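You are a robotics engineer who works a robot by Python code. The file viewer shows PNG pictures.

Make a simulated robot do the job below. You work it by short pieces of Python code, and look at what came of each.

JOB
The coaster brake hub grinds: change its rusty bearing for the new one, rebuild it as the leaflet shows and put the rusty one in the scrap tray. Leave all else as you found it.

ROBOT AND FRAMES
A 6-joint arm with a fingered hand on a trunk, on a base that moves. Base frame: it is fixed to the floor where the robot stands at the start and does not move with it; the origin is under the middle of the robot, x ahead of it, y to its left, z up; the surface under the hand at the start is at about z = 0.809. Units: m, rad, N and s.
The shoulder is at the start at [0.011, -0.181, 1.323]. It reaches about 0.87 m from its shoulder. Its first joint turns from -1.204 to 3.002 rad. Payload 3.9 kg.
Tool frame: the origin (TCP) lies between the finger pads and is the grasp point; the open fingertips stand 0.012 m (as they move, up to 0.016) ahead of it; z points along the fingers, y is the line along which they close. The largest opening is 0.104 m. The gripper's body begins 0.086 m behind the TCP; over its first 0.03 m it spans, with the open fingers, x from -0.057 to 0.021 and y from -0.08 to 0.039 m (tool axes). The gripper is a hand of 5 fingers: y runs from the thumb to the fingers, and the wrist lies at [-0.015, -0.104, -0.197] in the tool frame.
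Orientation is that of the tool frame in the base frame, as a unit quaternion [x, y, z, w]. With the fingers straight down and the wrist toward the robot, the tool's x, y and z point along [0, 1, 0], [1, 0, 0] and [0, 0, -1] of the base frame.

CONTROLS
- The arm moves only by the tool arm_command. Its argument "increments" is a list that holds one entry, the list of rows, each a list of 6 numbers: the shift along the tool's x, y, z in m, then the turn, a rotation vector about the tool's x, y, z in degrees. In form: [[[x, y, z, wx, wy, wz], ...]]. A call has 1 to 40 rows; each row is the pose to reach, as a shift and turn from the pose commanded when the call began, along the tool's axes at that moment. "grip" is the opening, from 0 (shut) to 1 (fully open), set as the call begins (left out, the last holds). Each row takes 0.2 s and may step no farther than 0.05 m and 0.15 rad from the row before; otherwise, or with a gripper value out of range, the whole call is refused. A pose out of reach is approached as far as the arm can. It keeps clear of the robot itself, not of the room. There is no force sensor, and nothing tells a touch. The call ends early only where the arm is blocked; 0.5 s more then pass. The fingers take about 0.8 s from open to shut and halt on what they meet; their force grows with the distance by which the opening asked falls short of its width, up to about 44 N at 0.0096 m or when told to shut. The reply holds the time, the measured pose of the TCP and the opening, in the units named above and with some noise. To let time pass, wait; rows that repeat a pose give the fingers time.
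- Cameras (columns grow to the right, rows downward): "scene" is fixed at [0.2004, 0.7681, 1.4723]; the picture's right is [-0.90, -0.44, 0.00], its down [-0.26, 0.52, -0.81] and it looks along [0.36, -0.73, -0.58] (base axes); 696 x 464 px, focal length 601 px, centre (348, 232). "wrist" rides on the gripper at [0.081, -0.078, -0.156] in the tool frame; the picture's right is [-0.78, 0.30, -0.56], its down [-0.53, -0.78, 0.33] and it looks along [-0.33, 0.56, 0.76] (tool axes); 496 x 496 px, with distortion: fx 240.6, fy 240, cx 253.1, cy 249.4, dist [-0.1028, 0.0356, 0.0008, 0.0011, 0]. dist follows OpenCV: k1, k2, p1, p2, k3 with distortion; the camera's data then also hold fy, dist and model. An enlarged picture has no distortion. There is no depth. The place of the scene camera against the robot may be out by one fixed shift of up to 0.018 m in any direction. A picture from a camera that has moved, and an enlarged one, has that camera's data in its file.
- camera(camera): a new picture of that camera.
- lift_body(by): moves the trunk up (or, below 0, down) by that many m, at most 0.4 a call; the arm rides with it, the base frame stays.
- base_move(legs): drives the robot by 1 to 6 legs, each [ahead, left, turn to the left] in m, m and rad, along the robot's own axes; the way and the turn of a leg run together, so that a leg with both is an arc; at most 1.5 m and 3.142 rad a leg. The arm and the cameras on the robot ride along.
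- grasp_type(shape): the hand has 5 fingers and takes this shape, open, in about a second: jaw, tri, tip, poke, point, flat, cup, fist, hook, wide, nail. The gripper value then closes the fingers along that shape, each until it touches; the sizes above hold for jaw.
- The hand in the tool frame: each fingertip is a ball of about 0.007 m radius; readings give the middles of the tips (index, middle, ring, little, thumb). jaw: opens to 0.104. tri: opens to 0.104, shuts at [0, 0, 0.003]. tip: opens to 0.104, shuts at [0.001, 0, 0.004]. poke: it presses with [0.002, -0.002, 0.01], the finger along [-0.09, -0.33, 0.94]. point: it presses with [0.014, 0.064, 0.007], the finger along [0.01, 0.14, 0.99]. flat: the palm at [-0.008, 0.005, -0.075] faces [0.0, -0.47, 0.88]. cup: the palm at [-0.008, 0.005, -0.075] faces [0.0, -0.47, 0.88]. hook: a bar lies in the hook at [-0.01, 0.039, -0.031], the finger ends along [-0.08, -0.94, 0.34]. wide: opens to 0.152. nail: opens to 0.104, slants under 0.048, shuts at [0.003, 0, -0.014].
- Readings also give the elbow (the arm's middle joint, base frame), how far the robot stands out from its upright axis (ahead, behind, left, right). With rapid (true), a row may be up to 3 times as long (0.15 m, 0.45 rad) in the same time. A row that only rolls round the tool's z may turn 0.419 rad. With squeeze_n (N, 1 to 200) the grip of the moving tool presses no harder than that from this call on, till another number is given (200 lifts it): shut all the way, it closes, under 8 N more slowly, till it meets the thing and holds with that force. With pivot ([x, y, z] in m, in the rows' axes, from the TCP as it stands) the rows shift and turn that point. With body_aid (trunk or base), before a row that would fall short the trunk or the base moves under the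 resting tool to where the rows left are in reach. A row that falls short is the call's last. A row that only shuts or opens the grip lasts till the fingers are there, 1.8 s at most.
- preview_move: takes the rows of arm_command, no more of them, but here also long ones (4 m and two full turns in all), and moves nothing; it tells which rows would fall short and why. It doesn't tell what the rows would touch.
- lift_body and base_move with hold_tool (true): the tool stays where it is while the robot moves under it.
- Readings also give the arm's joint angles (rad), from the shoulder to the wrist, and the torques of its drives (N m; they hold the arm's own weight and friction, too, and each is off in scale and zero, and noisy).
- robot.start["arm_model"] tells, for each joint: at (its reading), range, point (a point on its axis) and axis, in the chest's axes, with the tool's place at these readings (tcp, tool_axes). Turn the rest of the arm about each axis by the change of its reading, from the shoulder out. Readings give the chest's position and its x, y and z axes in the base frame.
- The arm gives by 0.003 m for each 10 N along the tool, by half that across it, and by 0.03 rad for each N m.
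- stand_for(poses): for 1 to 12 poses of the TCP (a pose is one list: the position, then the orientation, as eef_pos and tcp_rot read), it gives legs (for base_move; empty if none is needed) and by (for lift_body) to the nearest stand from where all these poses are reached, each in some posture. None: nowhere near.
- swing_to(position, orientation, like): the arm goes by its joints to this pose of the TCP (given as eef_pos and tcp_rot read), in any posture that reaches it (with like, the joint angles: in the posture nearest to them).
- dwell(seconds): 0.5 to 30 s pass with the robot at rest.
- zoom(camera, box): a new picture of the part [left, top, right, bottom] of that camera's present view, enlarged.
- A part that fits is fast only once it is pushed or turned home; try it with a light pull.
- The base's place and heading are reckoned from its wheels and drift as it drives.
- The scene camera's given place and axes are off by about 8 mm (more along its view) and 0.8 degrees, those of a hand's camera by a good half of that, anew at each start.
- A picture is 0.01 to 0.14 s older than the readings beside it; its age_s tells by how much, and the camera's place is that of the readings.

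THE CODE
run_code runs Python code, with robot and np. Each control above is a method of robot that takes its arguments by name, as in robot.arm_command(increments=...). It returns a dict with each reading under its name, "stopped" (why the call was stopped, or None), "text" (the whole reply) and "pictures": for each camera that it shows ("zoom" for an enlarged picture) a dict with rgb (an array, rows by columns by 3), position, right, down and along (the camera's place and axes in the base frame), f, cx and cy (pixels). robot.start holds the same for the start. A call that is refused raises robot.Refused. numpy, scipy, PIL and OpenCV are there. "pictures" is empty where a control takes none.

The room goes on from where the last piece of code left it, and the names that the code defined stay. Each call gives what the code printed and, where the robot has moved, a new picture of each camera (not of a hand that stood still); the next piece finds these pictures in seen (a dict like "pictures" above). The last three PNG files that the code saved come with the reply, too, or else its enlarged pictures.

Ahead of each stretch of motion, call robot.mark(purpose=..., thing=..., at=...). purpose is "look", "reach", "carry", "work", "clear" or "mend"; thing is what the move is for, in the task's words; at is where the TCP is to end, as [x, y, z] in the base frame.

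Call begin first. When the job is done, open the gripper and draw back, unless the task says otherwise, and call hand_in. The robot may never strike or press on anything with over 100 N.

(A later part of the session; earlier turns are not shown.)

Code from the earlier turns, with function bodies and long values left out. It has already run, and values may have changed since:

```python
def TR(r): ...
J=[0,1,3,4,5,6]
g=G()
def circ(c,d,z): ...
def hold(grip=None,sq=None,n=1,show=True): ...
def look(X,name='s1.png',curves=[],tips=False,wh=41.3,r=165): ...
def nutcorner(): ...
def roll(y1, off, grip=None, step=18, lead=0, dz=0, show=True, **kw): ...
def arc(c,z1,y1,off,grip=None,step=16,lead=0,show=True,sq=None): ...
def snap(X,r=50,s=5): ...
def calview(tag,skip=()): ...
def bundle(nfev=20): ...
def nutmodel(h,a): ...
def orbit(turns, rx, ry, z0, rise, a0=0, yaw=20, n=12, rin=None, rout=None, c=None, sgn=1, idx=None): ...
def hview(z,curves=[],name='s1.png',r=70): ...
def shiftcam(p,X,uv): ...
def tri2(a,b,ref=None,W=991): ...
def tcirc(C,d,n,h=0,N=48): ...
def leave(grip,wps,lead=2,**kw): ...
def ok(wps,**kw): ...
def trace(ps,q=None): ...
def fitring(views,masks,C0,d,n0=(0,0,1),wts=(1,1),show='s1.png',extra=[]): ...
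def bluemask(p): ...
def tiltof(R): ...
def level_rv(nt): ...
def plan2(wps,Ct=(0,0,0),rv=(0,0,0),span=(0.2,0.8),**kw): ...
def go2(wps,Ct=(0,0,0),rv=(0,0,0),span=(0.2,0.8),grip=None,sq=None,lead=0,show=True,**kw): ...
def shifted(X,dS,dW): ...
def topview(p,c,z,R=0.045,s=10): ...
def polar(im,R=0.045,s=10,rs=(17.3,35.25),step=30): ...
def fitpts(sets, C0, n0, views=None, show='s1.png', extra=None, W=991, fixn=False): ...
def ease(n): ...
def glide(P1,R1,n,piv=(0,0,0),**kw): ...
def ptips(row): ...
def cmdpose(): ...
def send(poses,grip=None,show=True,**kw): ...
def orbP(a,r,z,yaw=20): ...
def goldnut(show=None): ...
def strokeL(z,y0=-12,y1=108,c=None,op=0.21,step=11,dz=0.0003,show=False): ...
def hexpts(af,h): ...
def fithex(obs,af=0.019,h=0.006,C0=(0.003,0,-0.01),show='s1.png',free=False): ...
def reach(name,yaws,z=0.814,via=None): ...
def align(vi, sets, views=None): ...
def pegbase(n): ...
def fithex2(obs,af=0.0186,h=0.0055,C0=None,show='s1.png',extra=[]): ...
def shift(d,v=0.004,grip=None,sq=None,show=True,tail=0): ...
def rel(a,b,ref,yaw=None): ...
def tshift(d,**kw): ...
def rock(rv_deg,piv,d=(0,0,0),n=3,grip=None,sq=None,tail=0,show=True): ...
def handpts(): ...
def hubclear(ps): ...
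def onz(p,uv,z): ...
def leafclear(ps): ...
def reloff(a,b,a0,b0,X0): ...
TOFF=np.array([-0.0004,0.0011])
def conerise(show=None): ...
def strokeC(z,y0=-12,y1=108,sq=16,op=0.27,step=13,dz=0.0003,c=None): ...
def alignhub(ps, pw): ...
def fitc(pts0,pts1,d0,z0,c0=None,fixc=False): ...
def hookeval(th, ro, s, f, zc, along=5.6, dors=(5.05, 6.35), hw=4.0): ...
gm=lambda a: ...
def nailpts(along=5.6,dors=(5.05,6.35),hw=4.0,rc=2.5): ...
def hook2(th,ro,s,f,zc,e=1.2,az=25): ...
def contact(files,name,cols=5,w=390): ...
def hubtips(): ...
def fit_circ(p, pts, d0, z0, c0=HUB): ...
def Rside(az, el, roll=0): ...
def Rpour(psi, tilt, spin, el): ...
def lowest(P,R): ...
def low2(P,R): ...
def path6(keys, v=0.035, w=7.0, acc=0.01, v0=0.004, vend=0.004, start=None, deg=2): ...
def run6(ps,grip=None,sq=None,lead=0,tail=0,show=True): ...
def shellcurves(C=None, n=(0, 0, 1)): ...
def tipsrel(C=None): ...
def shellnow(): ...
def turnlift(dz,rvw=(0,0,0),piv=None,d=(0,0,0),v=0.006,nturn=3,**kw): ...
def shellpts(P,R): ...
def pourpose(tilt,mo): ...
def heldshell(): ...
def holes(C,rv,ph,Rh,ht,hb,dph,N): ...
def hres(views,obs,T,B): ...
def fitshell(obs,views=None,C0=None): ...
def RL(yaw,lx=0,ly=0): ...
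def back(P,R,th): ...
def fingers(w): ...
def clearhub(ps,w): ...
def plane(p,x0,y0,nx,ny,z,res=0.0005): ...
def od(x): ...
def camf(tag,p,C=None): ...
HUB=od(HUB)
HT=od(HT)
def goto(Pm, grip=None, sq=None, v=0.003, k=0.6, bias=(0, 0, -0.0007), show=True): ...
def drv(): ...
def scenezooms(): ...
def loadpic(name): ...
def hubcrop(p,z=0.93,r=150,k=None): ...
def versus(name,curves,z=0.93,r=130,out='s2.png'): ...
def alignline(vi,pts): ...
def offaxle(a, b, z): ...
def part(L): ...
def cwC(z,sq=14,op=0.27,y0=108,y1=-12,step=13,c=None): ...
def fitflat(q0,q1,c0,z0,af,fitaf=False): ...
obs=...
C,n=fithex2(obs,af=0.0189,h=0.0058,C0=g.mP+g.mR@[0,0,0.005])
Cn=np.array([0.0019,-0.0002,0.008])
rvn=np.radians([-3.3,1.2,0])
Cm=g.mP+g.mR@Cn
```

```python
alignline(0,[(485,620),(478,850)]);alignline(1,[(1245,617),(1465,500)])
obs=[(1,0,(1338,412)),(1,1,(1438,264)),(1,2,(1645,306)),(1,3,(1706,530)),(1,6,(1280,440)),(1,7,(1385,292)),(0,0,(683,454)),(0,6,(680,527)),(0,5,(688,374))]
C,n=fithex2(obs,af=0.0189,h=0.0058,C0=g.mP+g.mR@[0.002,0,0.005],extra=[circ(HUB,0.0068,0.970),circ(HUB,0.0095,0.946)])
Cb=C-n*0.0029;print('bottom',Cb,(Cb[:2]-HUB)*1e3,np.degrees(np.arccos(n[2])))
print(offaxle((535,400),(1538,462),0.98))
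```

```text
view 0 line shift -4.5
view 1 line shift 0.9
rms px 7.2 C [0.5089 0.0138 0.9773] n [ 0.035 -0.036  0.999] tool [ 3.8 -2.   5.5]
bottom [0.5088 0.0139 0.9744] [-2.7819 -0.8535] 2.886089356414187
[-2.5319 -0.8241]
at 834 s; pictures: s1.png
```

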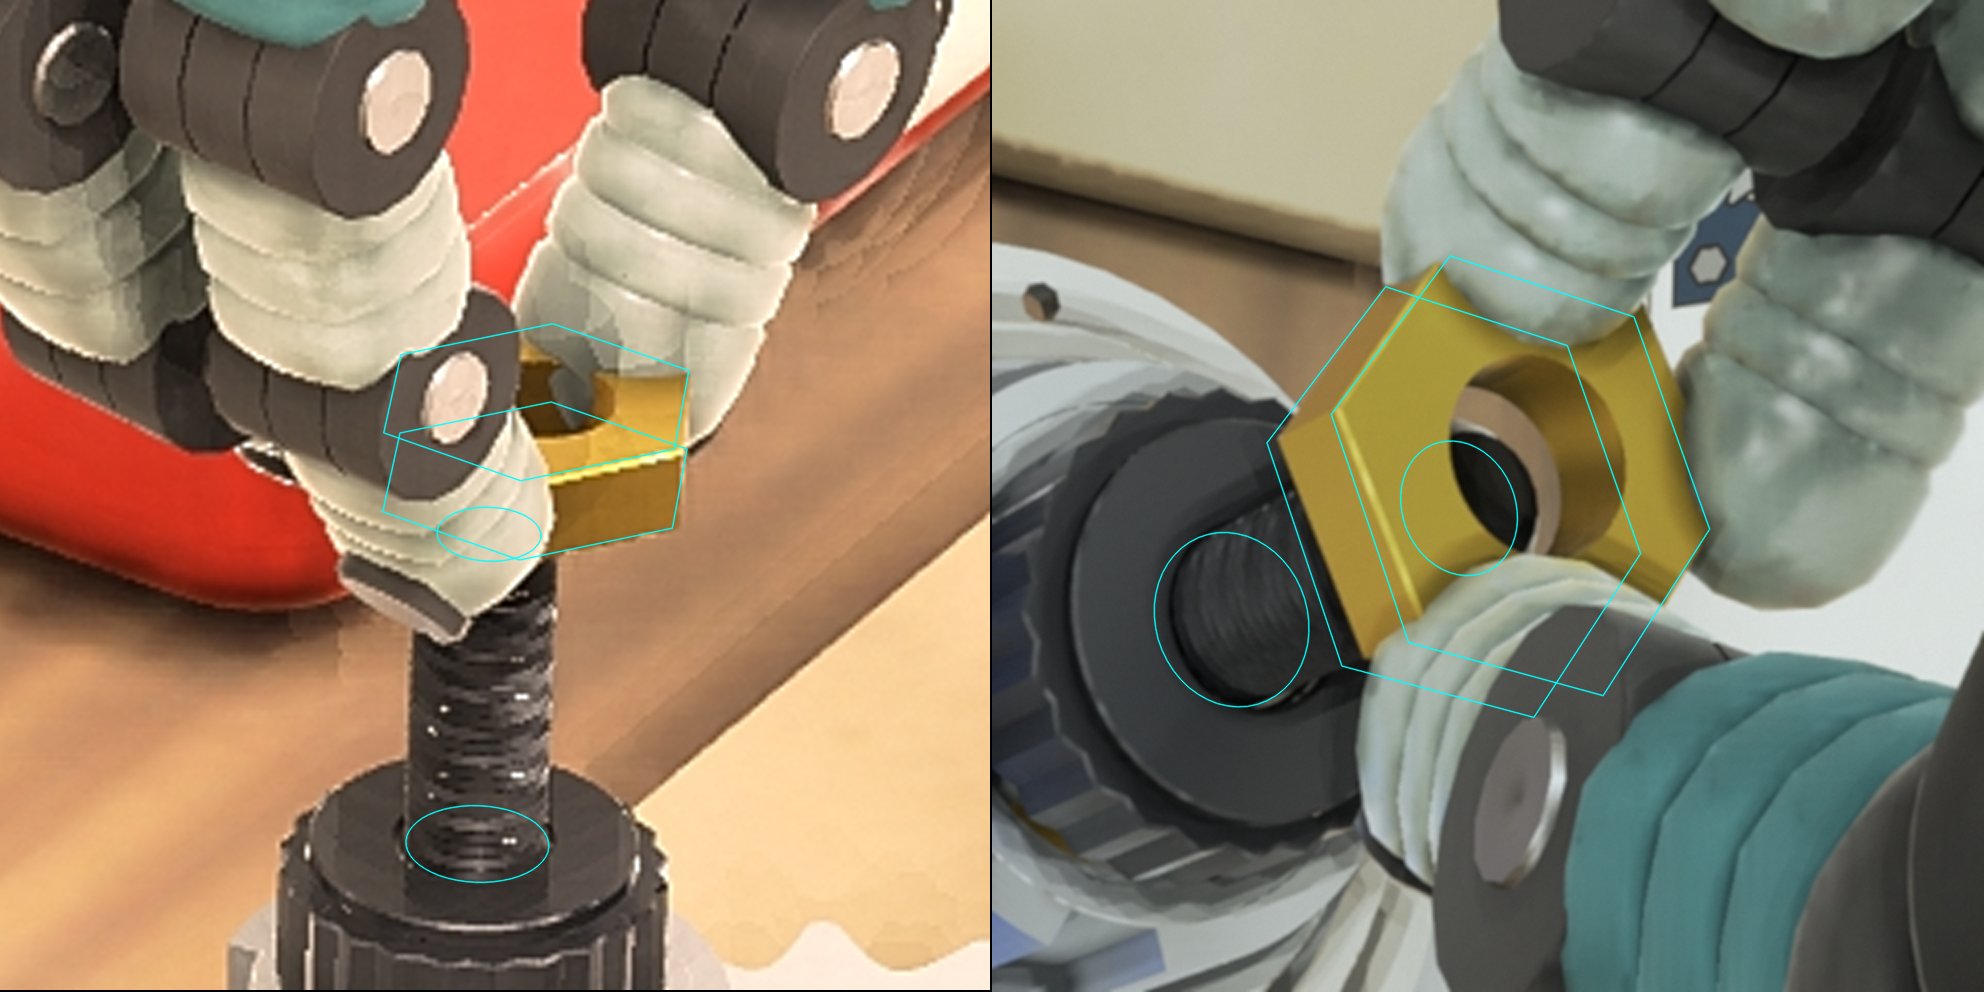

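```python
shift([0.0022,0.0007,-0.001],v=0.001,grip=0,sq=4,tail=1)
look(np.r_[HUB,0.973],'s1.png',wh=30,r=120)
```

```text
t 834.7  pos [0.5118 0.0159 0.9806] yaw 64.9 err [-4.8  1.5 -0.3] [-0.06  0.18 -0.02] w 0.006 tq [7.38, 10.01, 5.9, -0.08, 0.84, -0.08] tips [[8.6, 9.9, 4.5], [-9.0, 6.9, 3.2], [-0.2, -11.3, 2.9]]
at 835 s; pictures: scene, wrist, s1.png
```

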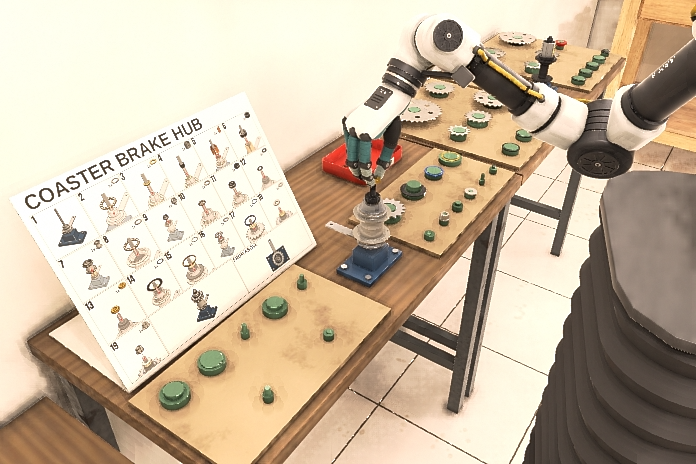

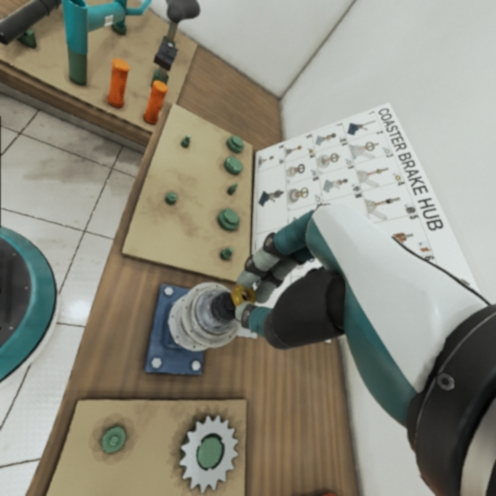

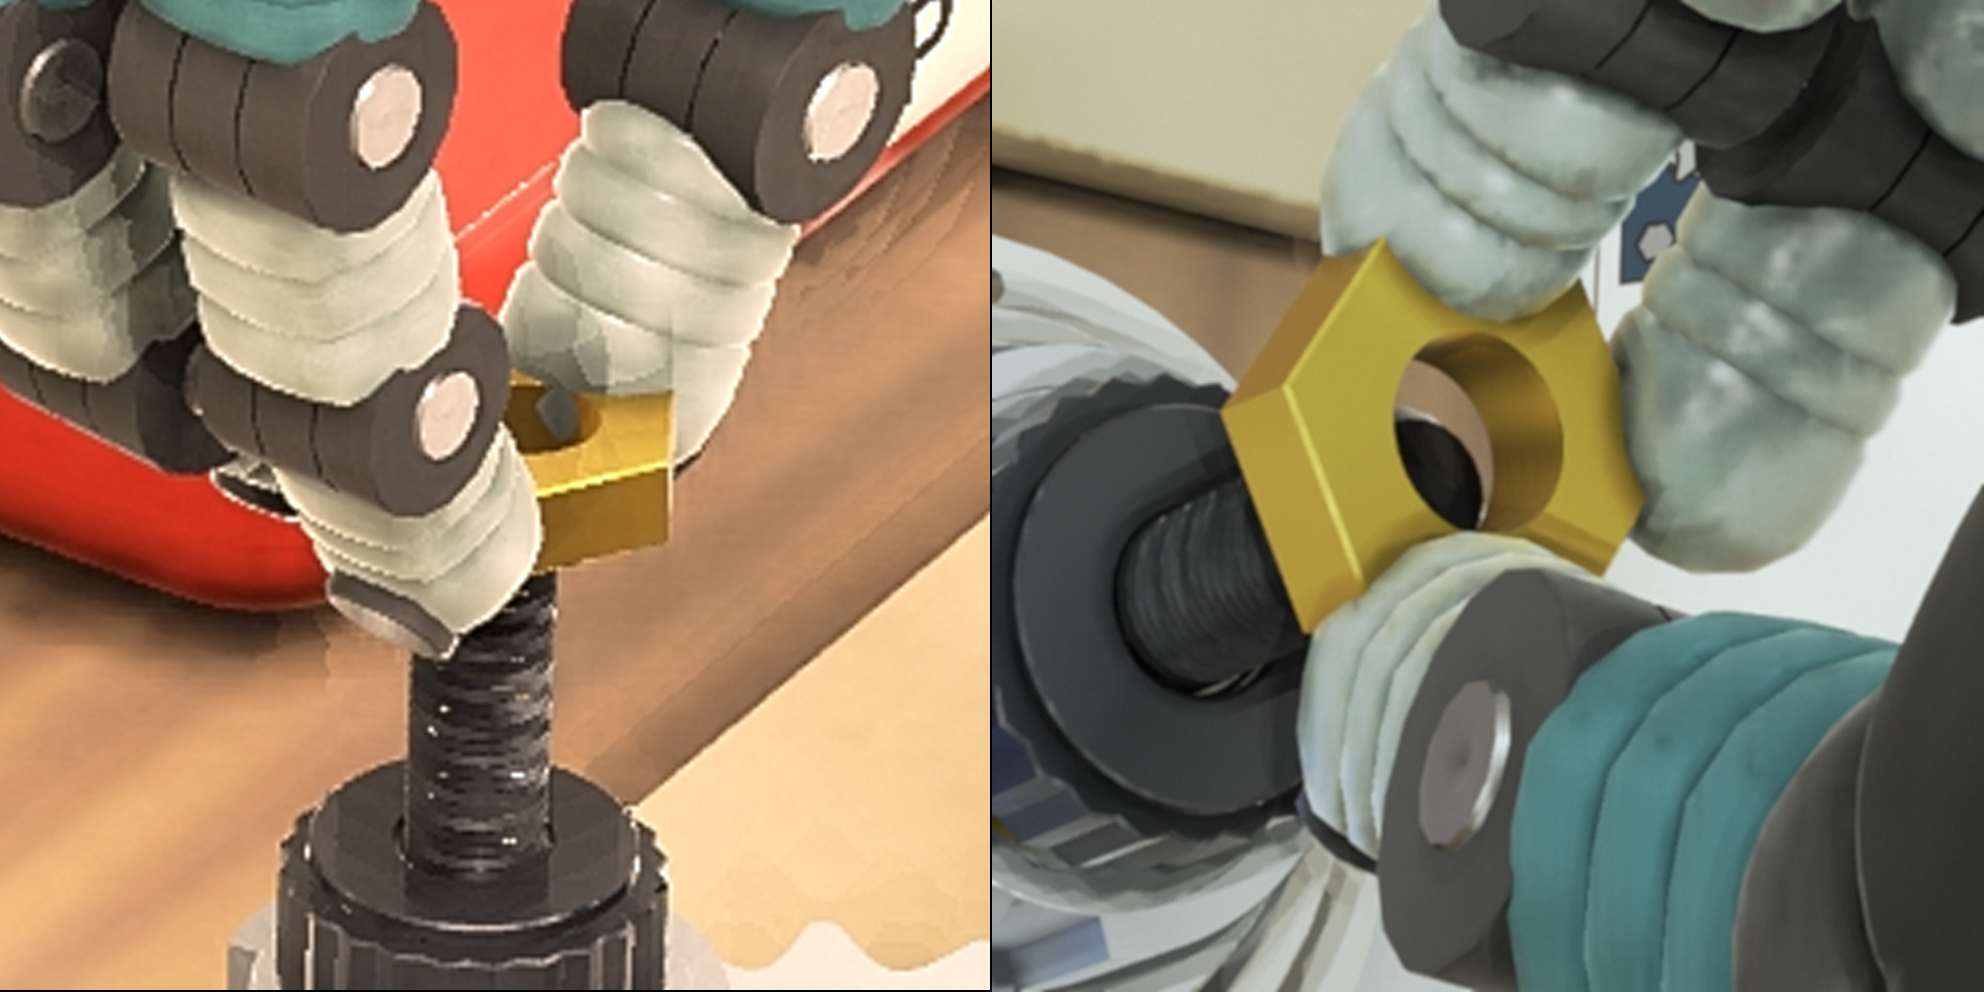

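```python
alignline(0,[(485,620),(478,850)]);alignline(1,[(1187,604),(1425,483)])
obs=[(1,0,(1287,388)),(1,1,(1383,238)),(1,2,(1581,281)),(1,3,(1645,498)),(1,6,(1222,412)),(1,7,(1322,262)),(0,0,(670,465)),(0,6,(668,541)),(0,5,(671,391))]
C,n=fithex2(obs,af=0.0187,h=0.0056,C0=g.mP+g.mR@[0.002,0,0.005],extra=[circ(HUB,0.0068,0.970),circ(HUB,0.0095,0.946)])
Cb=C-n*0.0028;print('bottom',Cb,(Cb[:2]-HUB)*1e3,np.degrees(np.arccos(n[2])))
print(offaxle((522,416),(1479,434),0.98))
P_,R_=TR(g.r);print(P_,g.mP,g.P)
```

```text
view 0 line shift -4.5
view 1 line shift -29.8
rms px 8.0 C [0.5084 0.0145 0.9749] n [0.146 0.011 0.989] tool [ 2.4 -3.   5.6]
bottom [0.508  0.0145 0.9721] [-3.6493 -0.3052] 8.44285936747395
[-2.1748  0.3823]
[0.514  0.0144 0.9821] [0.5118 0.0159 0.9806] [0.5166 0.0144 0.981 ]
at 835 s; pictures: s1.png
```

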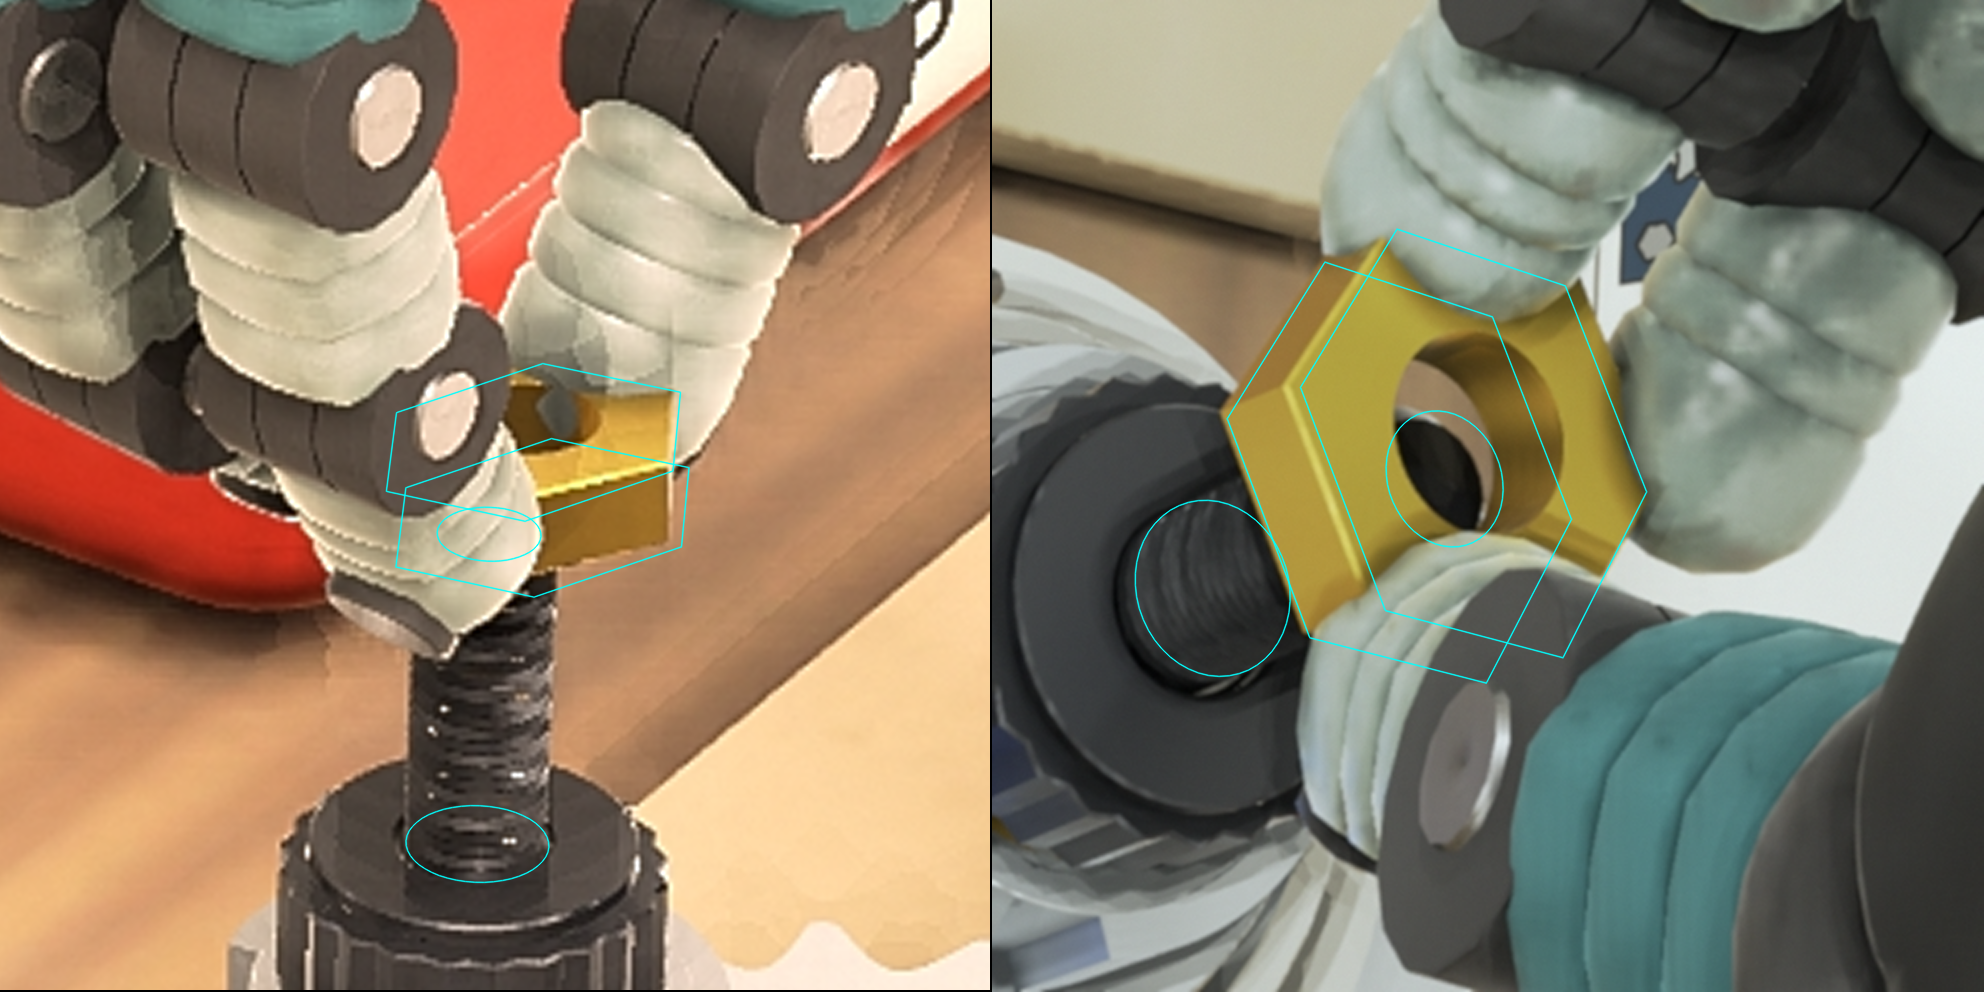

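```python
shift([0.0015,0.0,-0.002],v=0.001,tail=1)
look(np.r_[HUB,0.973],'s1.png',wh=30,r=120)
```

```text
t 835.6  pos [0.5148 0.0135 0.9788] yaw 64.9 err [-3.3 -0.9 -0.1] [ 0.01  0.11 -0.1 ] w 0.006 tq [7.97, 9.0, 5.88, -0.14, 0.89, -0.12] tips [[8.6, 9.9, 4.5], [-9.0, 6.9, 3.2], [-0.2, -11.3, 2.9]]
at 836 s; pictures: scene, wrist, s1.png
```

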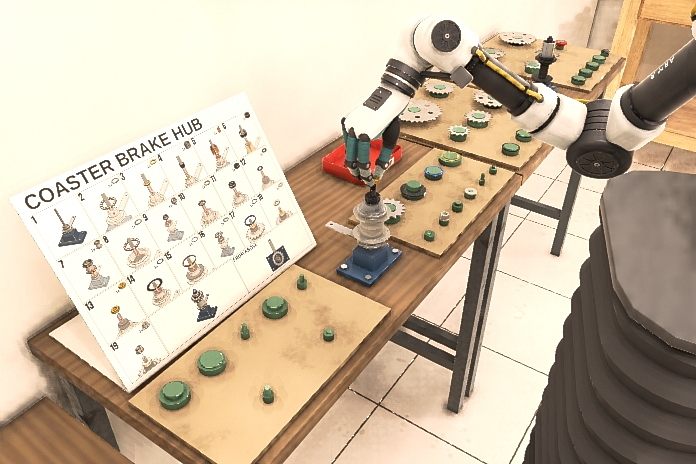

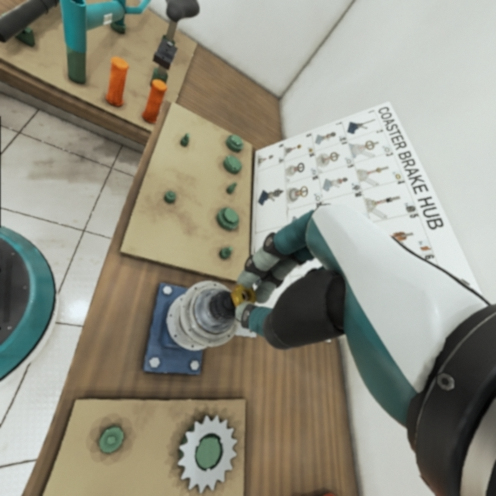

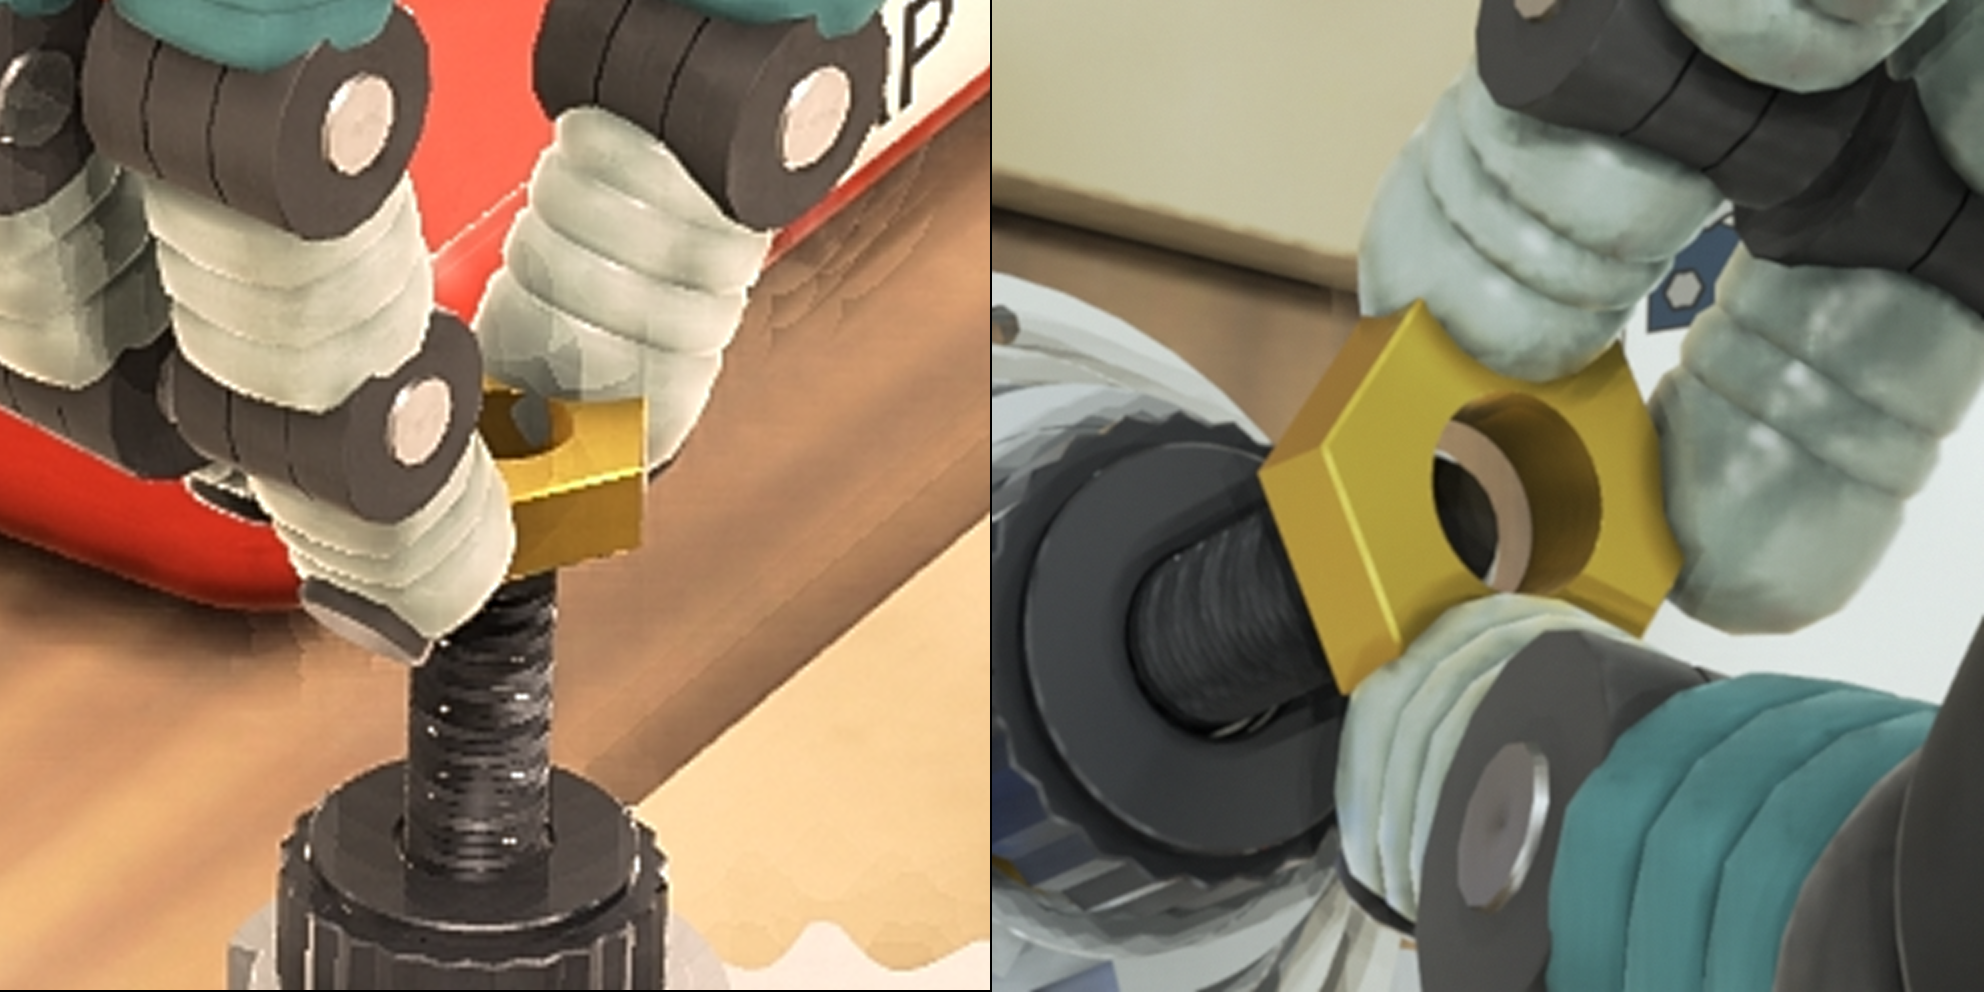

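```python
shift([-0.0003,0.0,-0.0052],v=0.0013)
look(np.r_[HUB,0.970],'s1.png',wh=30,r=120)
```

```text
t 836.8  pos [0.5139 0.014  0.9736] yaw 65.0 err [-3.8 -0.4 -0.2] [-0.03  0.1   0.01] w 0.006 tq [6.87, 9.18, 5.8, -0.19, 0.54, -0.15] tips [[9.2, 11.5, 4.0], [-9.0, 6.9, 3.2], [-0.2, -11.3, 2.9]]
at 837 s; pictures: scene, wrist, s1.png
```

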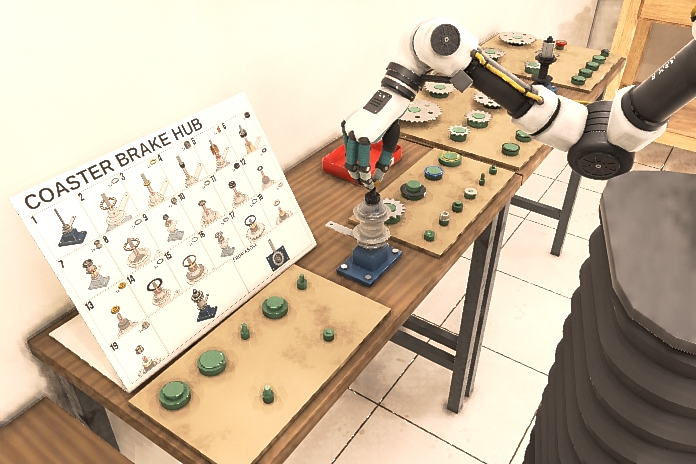

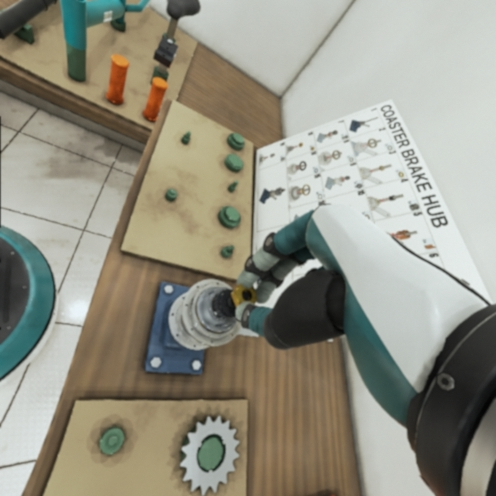

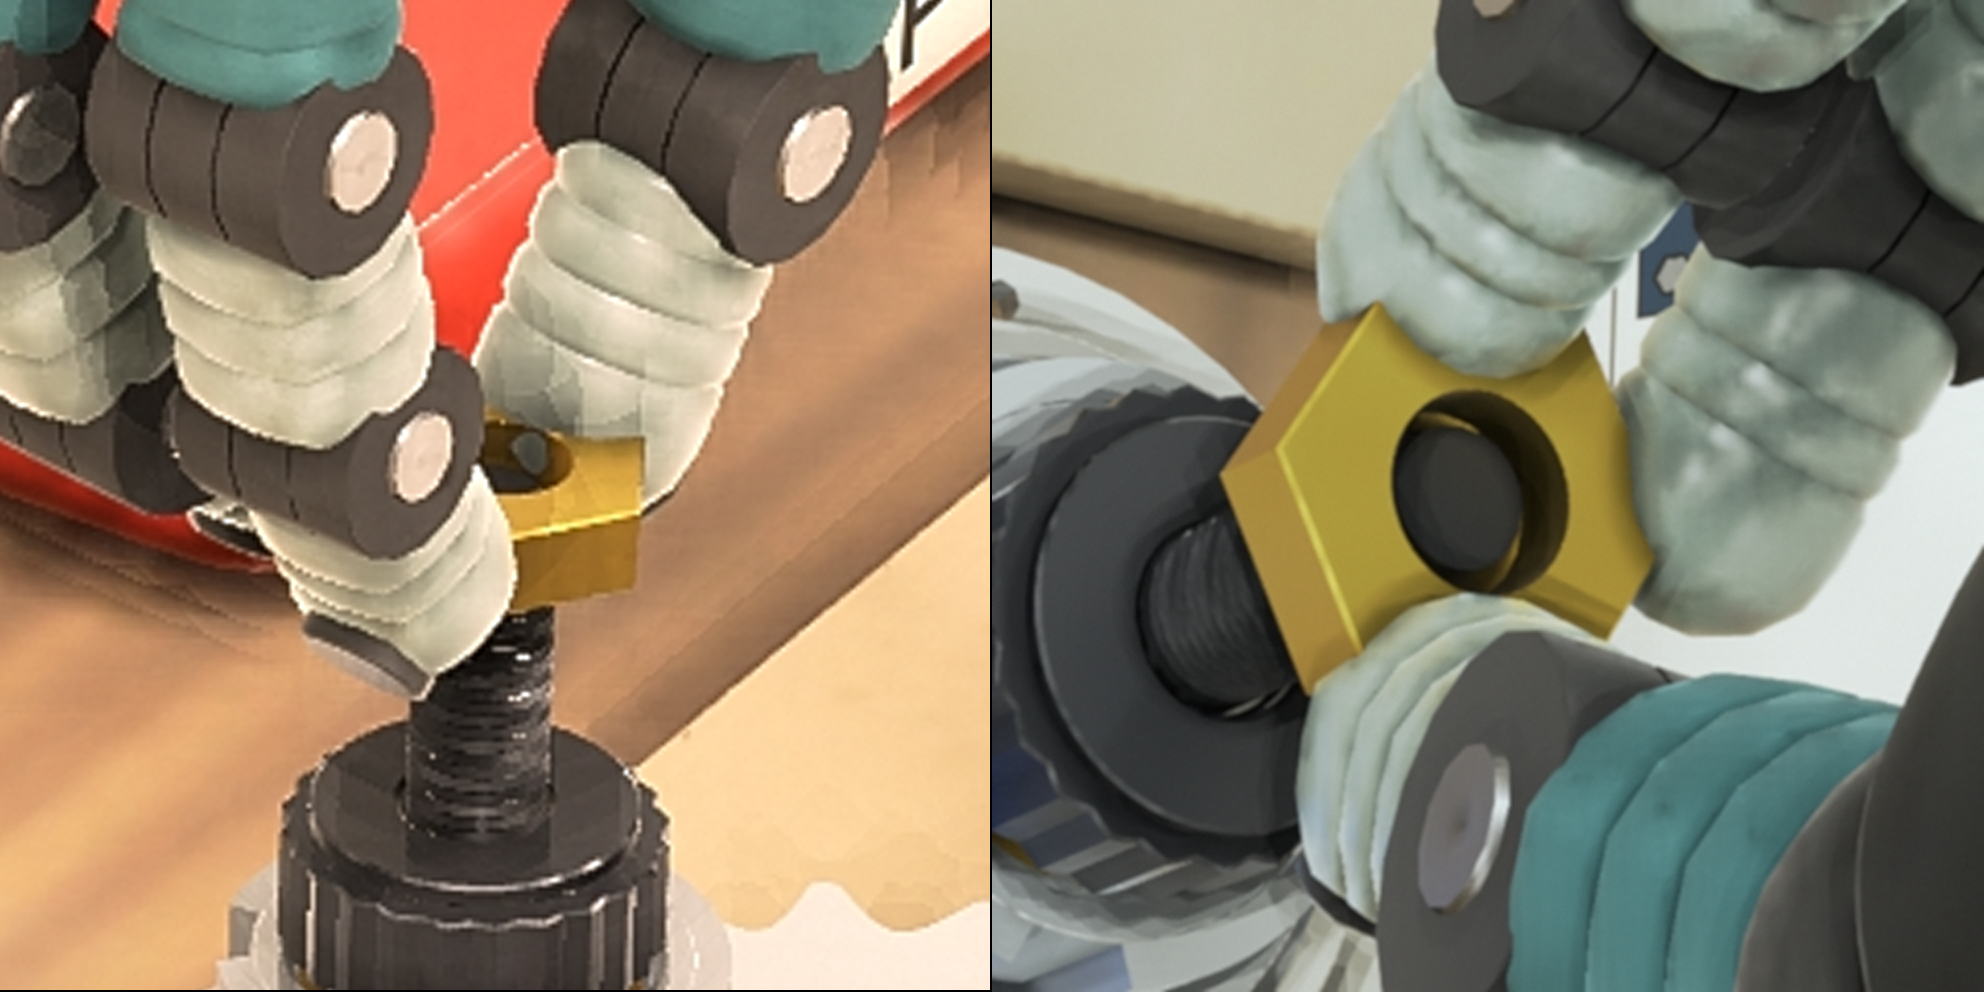

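```python
P=g.P.copy()
dz=[0,0,0.001,0.0025,0.0045,0.0065,0.008,0.009]
send([(P+[0,0,-d],g.R) for d in dz],0.125,squeeze_n=6)
look(np.r_[HUB,0.962],'s1.png',wh=30,r=120)
```

```text
t 839.3  pos [0.5147 0.0157 0.9653] yaw 65.0 err [-3.1  1.4  0.6] [-0.04  0.09 -0.  ] w 0.0113 tq [7.44, 8.68, 6.45, 0.03, 0.77, -0.09] tips [[8.7, 14.0, 4.9], [-9.6, 13.8, 3.8], [-0.1, -14.4, 3.5]]
at 839 s; pictures: scene, wrist, s1.png
```

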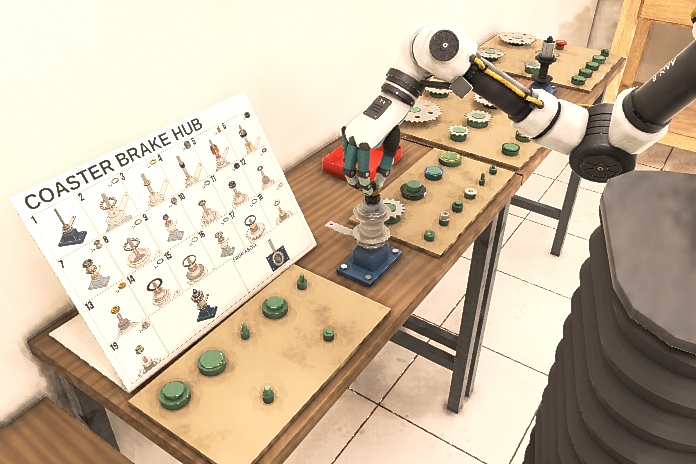

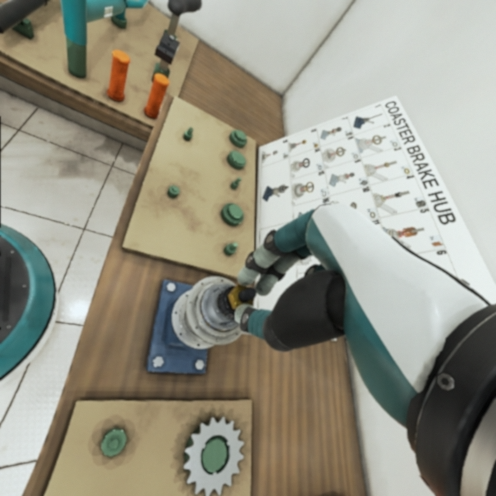

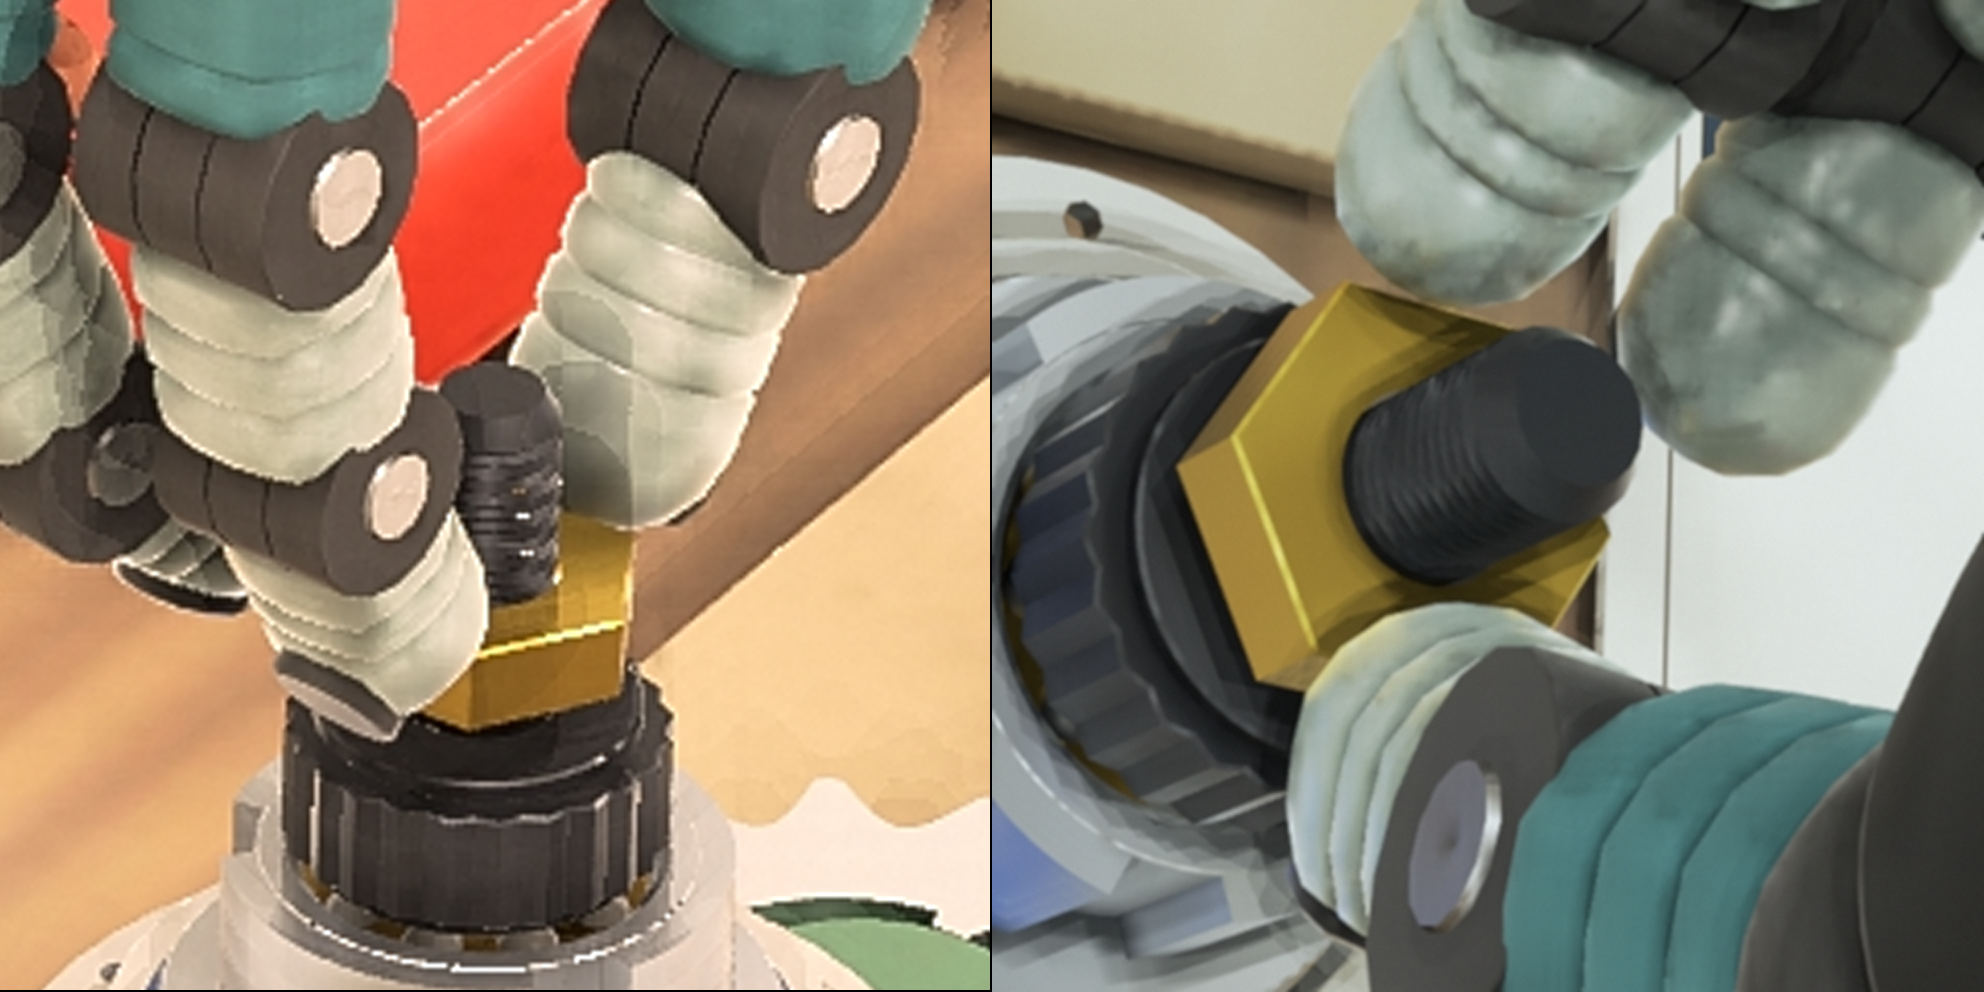

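```python
print(goldnut())
robot.mark(purpose='work',thing='locknut 13 (screw on)',at=[0.511,0.0149,0.957])
def cwN(z,sq=8,op=0.25,y0=108,y1=-12,step=13,dz=0.0006,gr=0.05,lead=2):
    arc(HT,z+dz,y0,TOFF,grip=op,lead=lead,step=20,show=False)
    hold(gr,sq,show=False);w0=g.r['gripper_width']
    arc(HT,z,y1,TOFF,step=step,show=False)
    print('t',g.r['time_s'],'w',w0,g.r['gripper_width'],'z %.4f'%g.mP[2],'tq',[g.r['joint torques'][i] for i in J],'tips',(np.array(g.r['fingertips'])[[0,1,4],:2]*1e3).round(1).tolist(),goldnut())
cwN(0.9565,dz=0.001)
look(np.r_[HUB,0.953],'s1.png',wh=30,r=120)
```

```text
rise 4.89 mm, flats at 20 (err 1.1)
t 845.9 w 0.0132 0.0141 z 0.9569 tq [6.86, 3.91, 7.21, -2.51, 0.33, -0.16] tips [[8.7, 12.5], [-9.3, 15.4], [1.0, -13.3]] rise 4.51 mm, flats at 34 (err 1.8)
at 846 s; pictures: scene, wrist, s1.png
```

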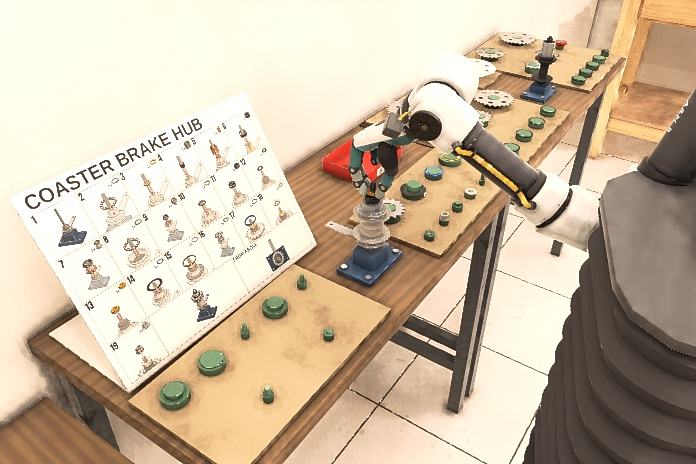

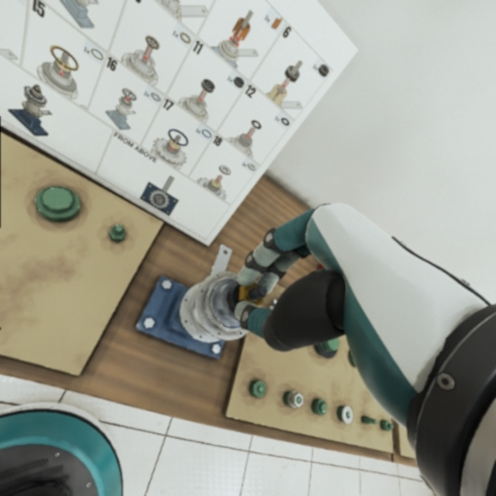

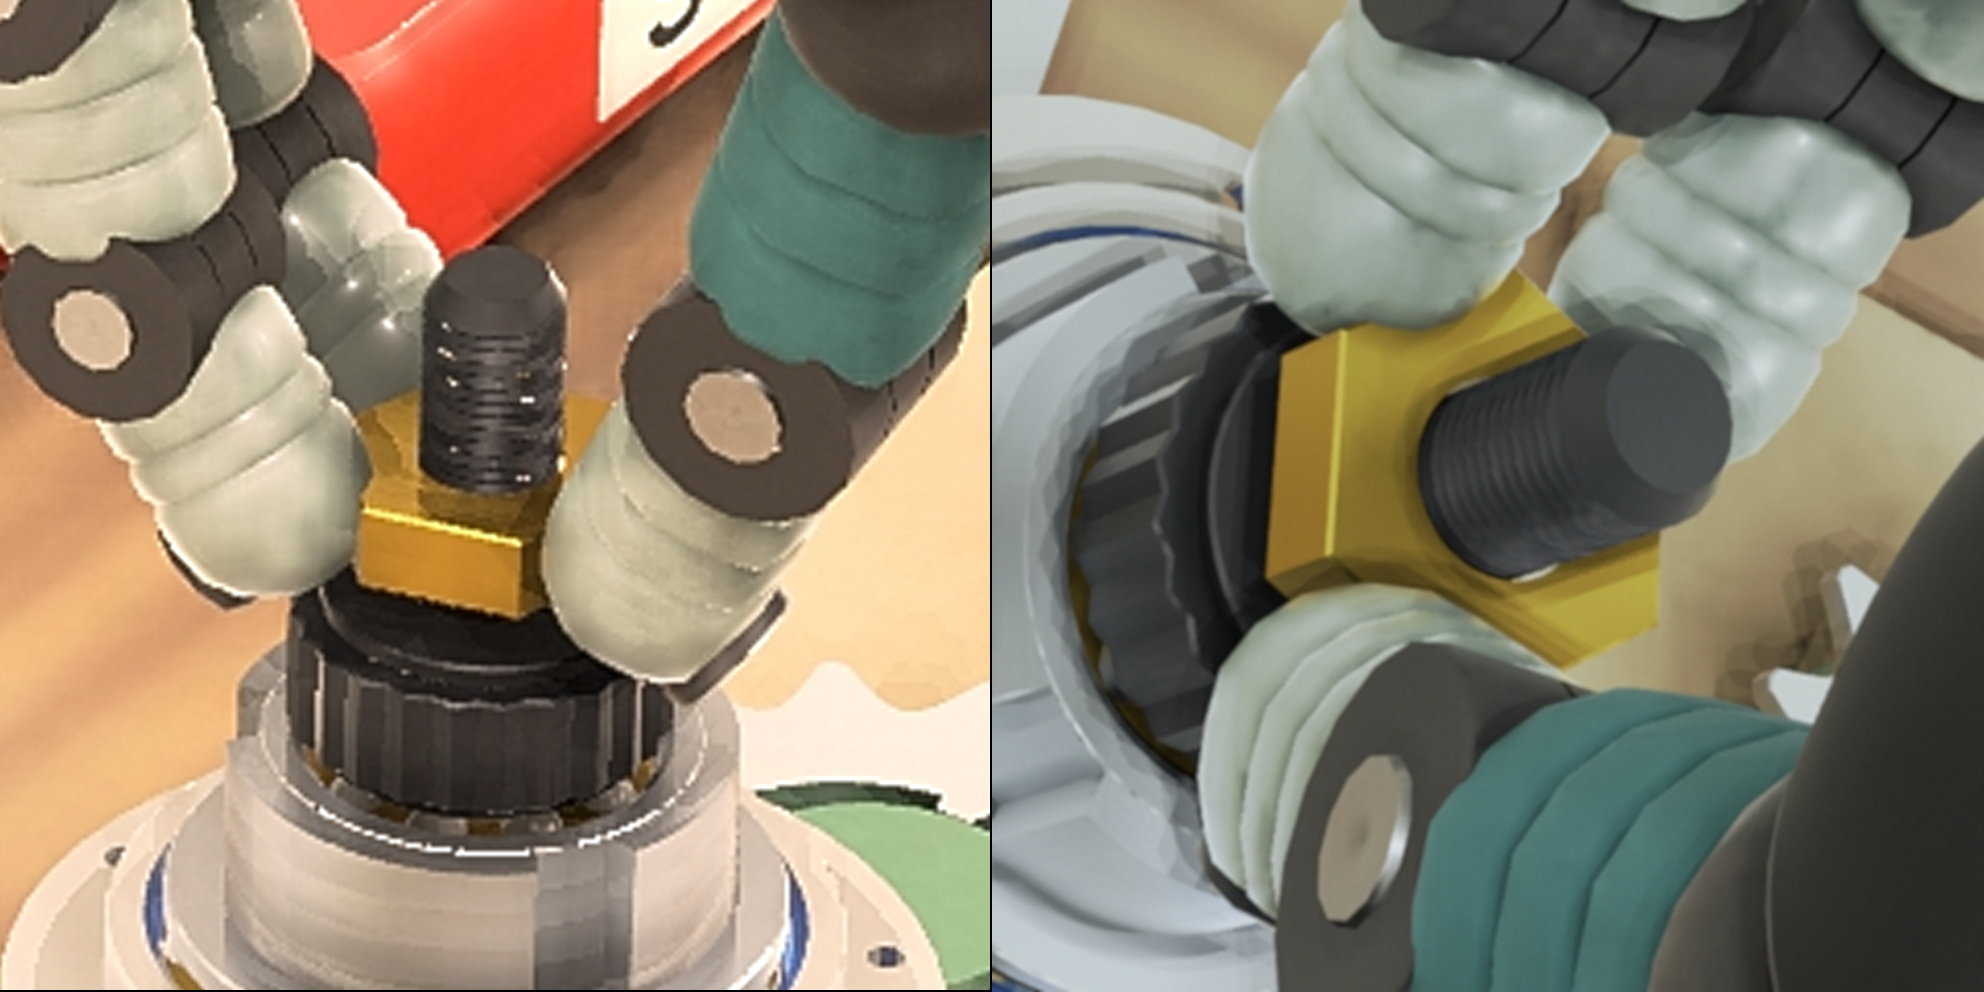

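```python
for z in (0.9563,0.9561,0.9559):
    cwN(z,dz=0.0006)
look(np.r_[HUB,0.952],'s1.png',wh=30,r=120)
```

```text
t 853.3 w 0.0134 0.0134 z 0.9545 tq [5.89, 4.41, 6.93, -2.85, -0.13, -0.27] tips [[9.1, 12.3], [-8.1, 17.1], [1.3, -13.1]] rise 4.08 mm, flats at 39 (err 1.8)
t 860.8 w 0.0141 0.0138 z 0.9549 tq [6.25, 4.15, 6.94, -2.83, 0.28, -0.27] tips [[9.7, 10.9], [-8.8, 16.8], [0.7, -13.2]] rise 3.67 mm, flats at -16 (err 1.8)
t 868.5 w 0.0135 0.0142 z 0.9546 tq [5.74, 3.78, 7.49, -2.25, 0.0, -0.28] tips [[9.9, 12.5], [-8.4, 16.2], [1.6, -13.1]] rise 3.49 mm, flats at 38 (err 2.1)
at 869 s; pictures: scene, wrist, s1.png
```

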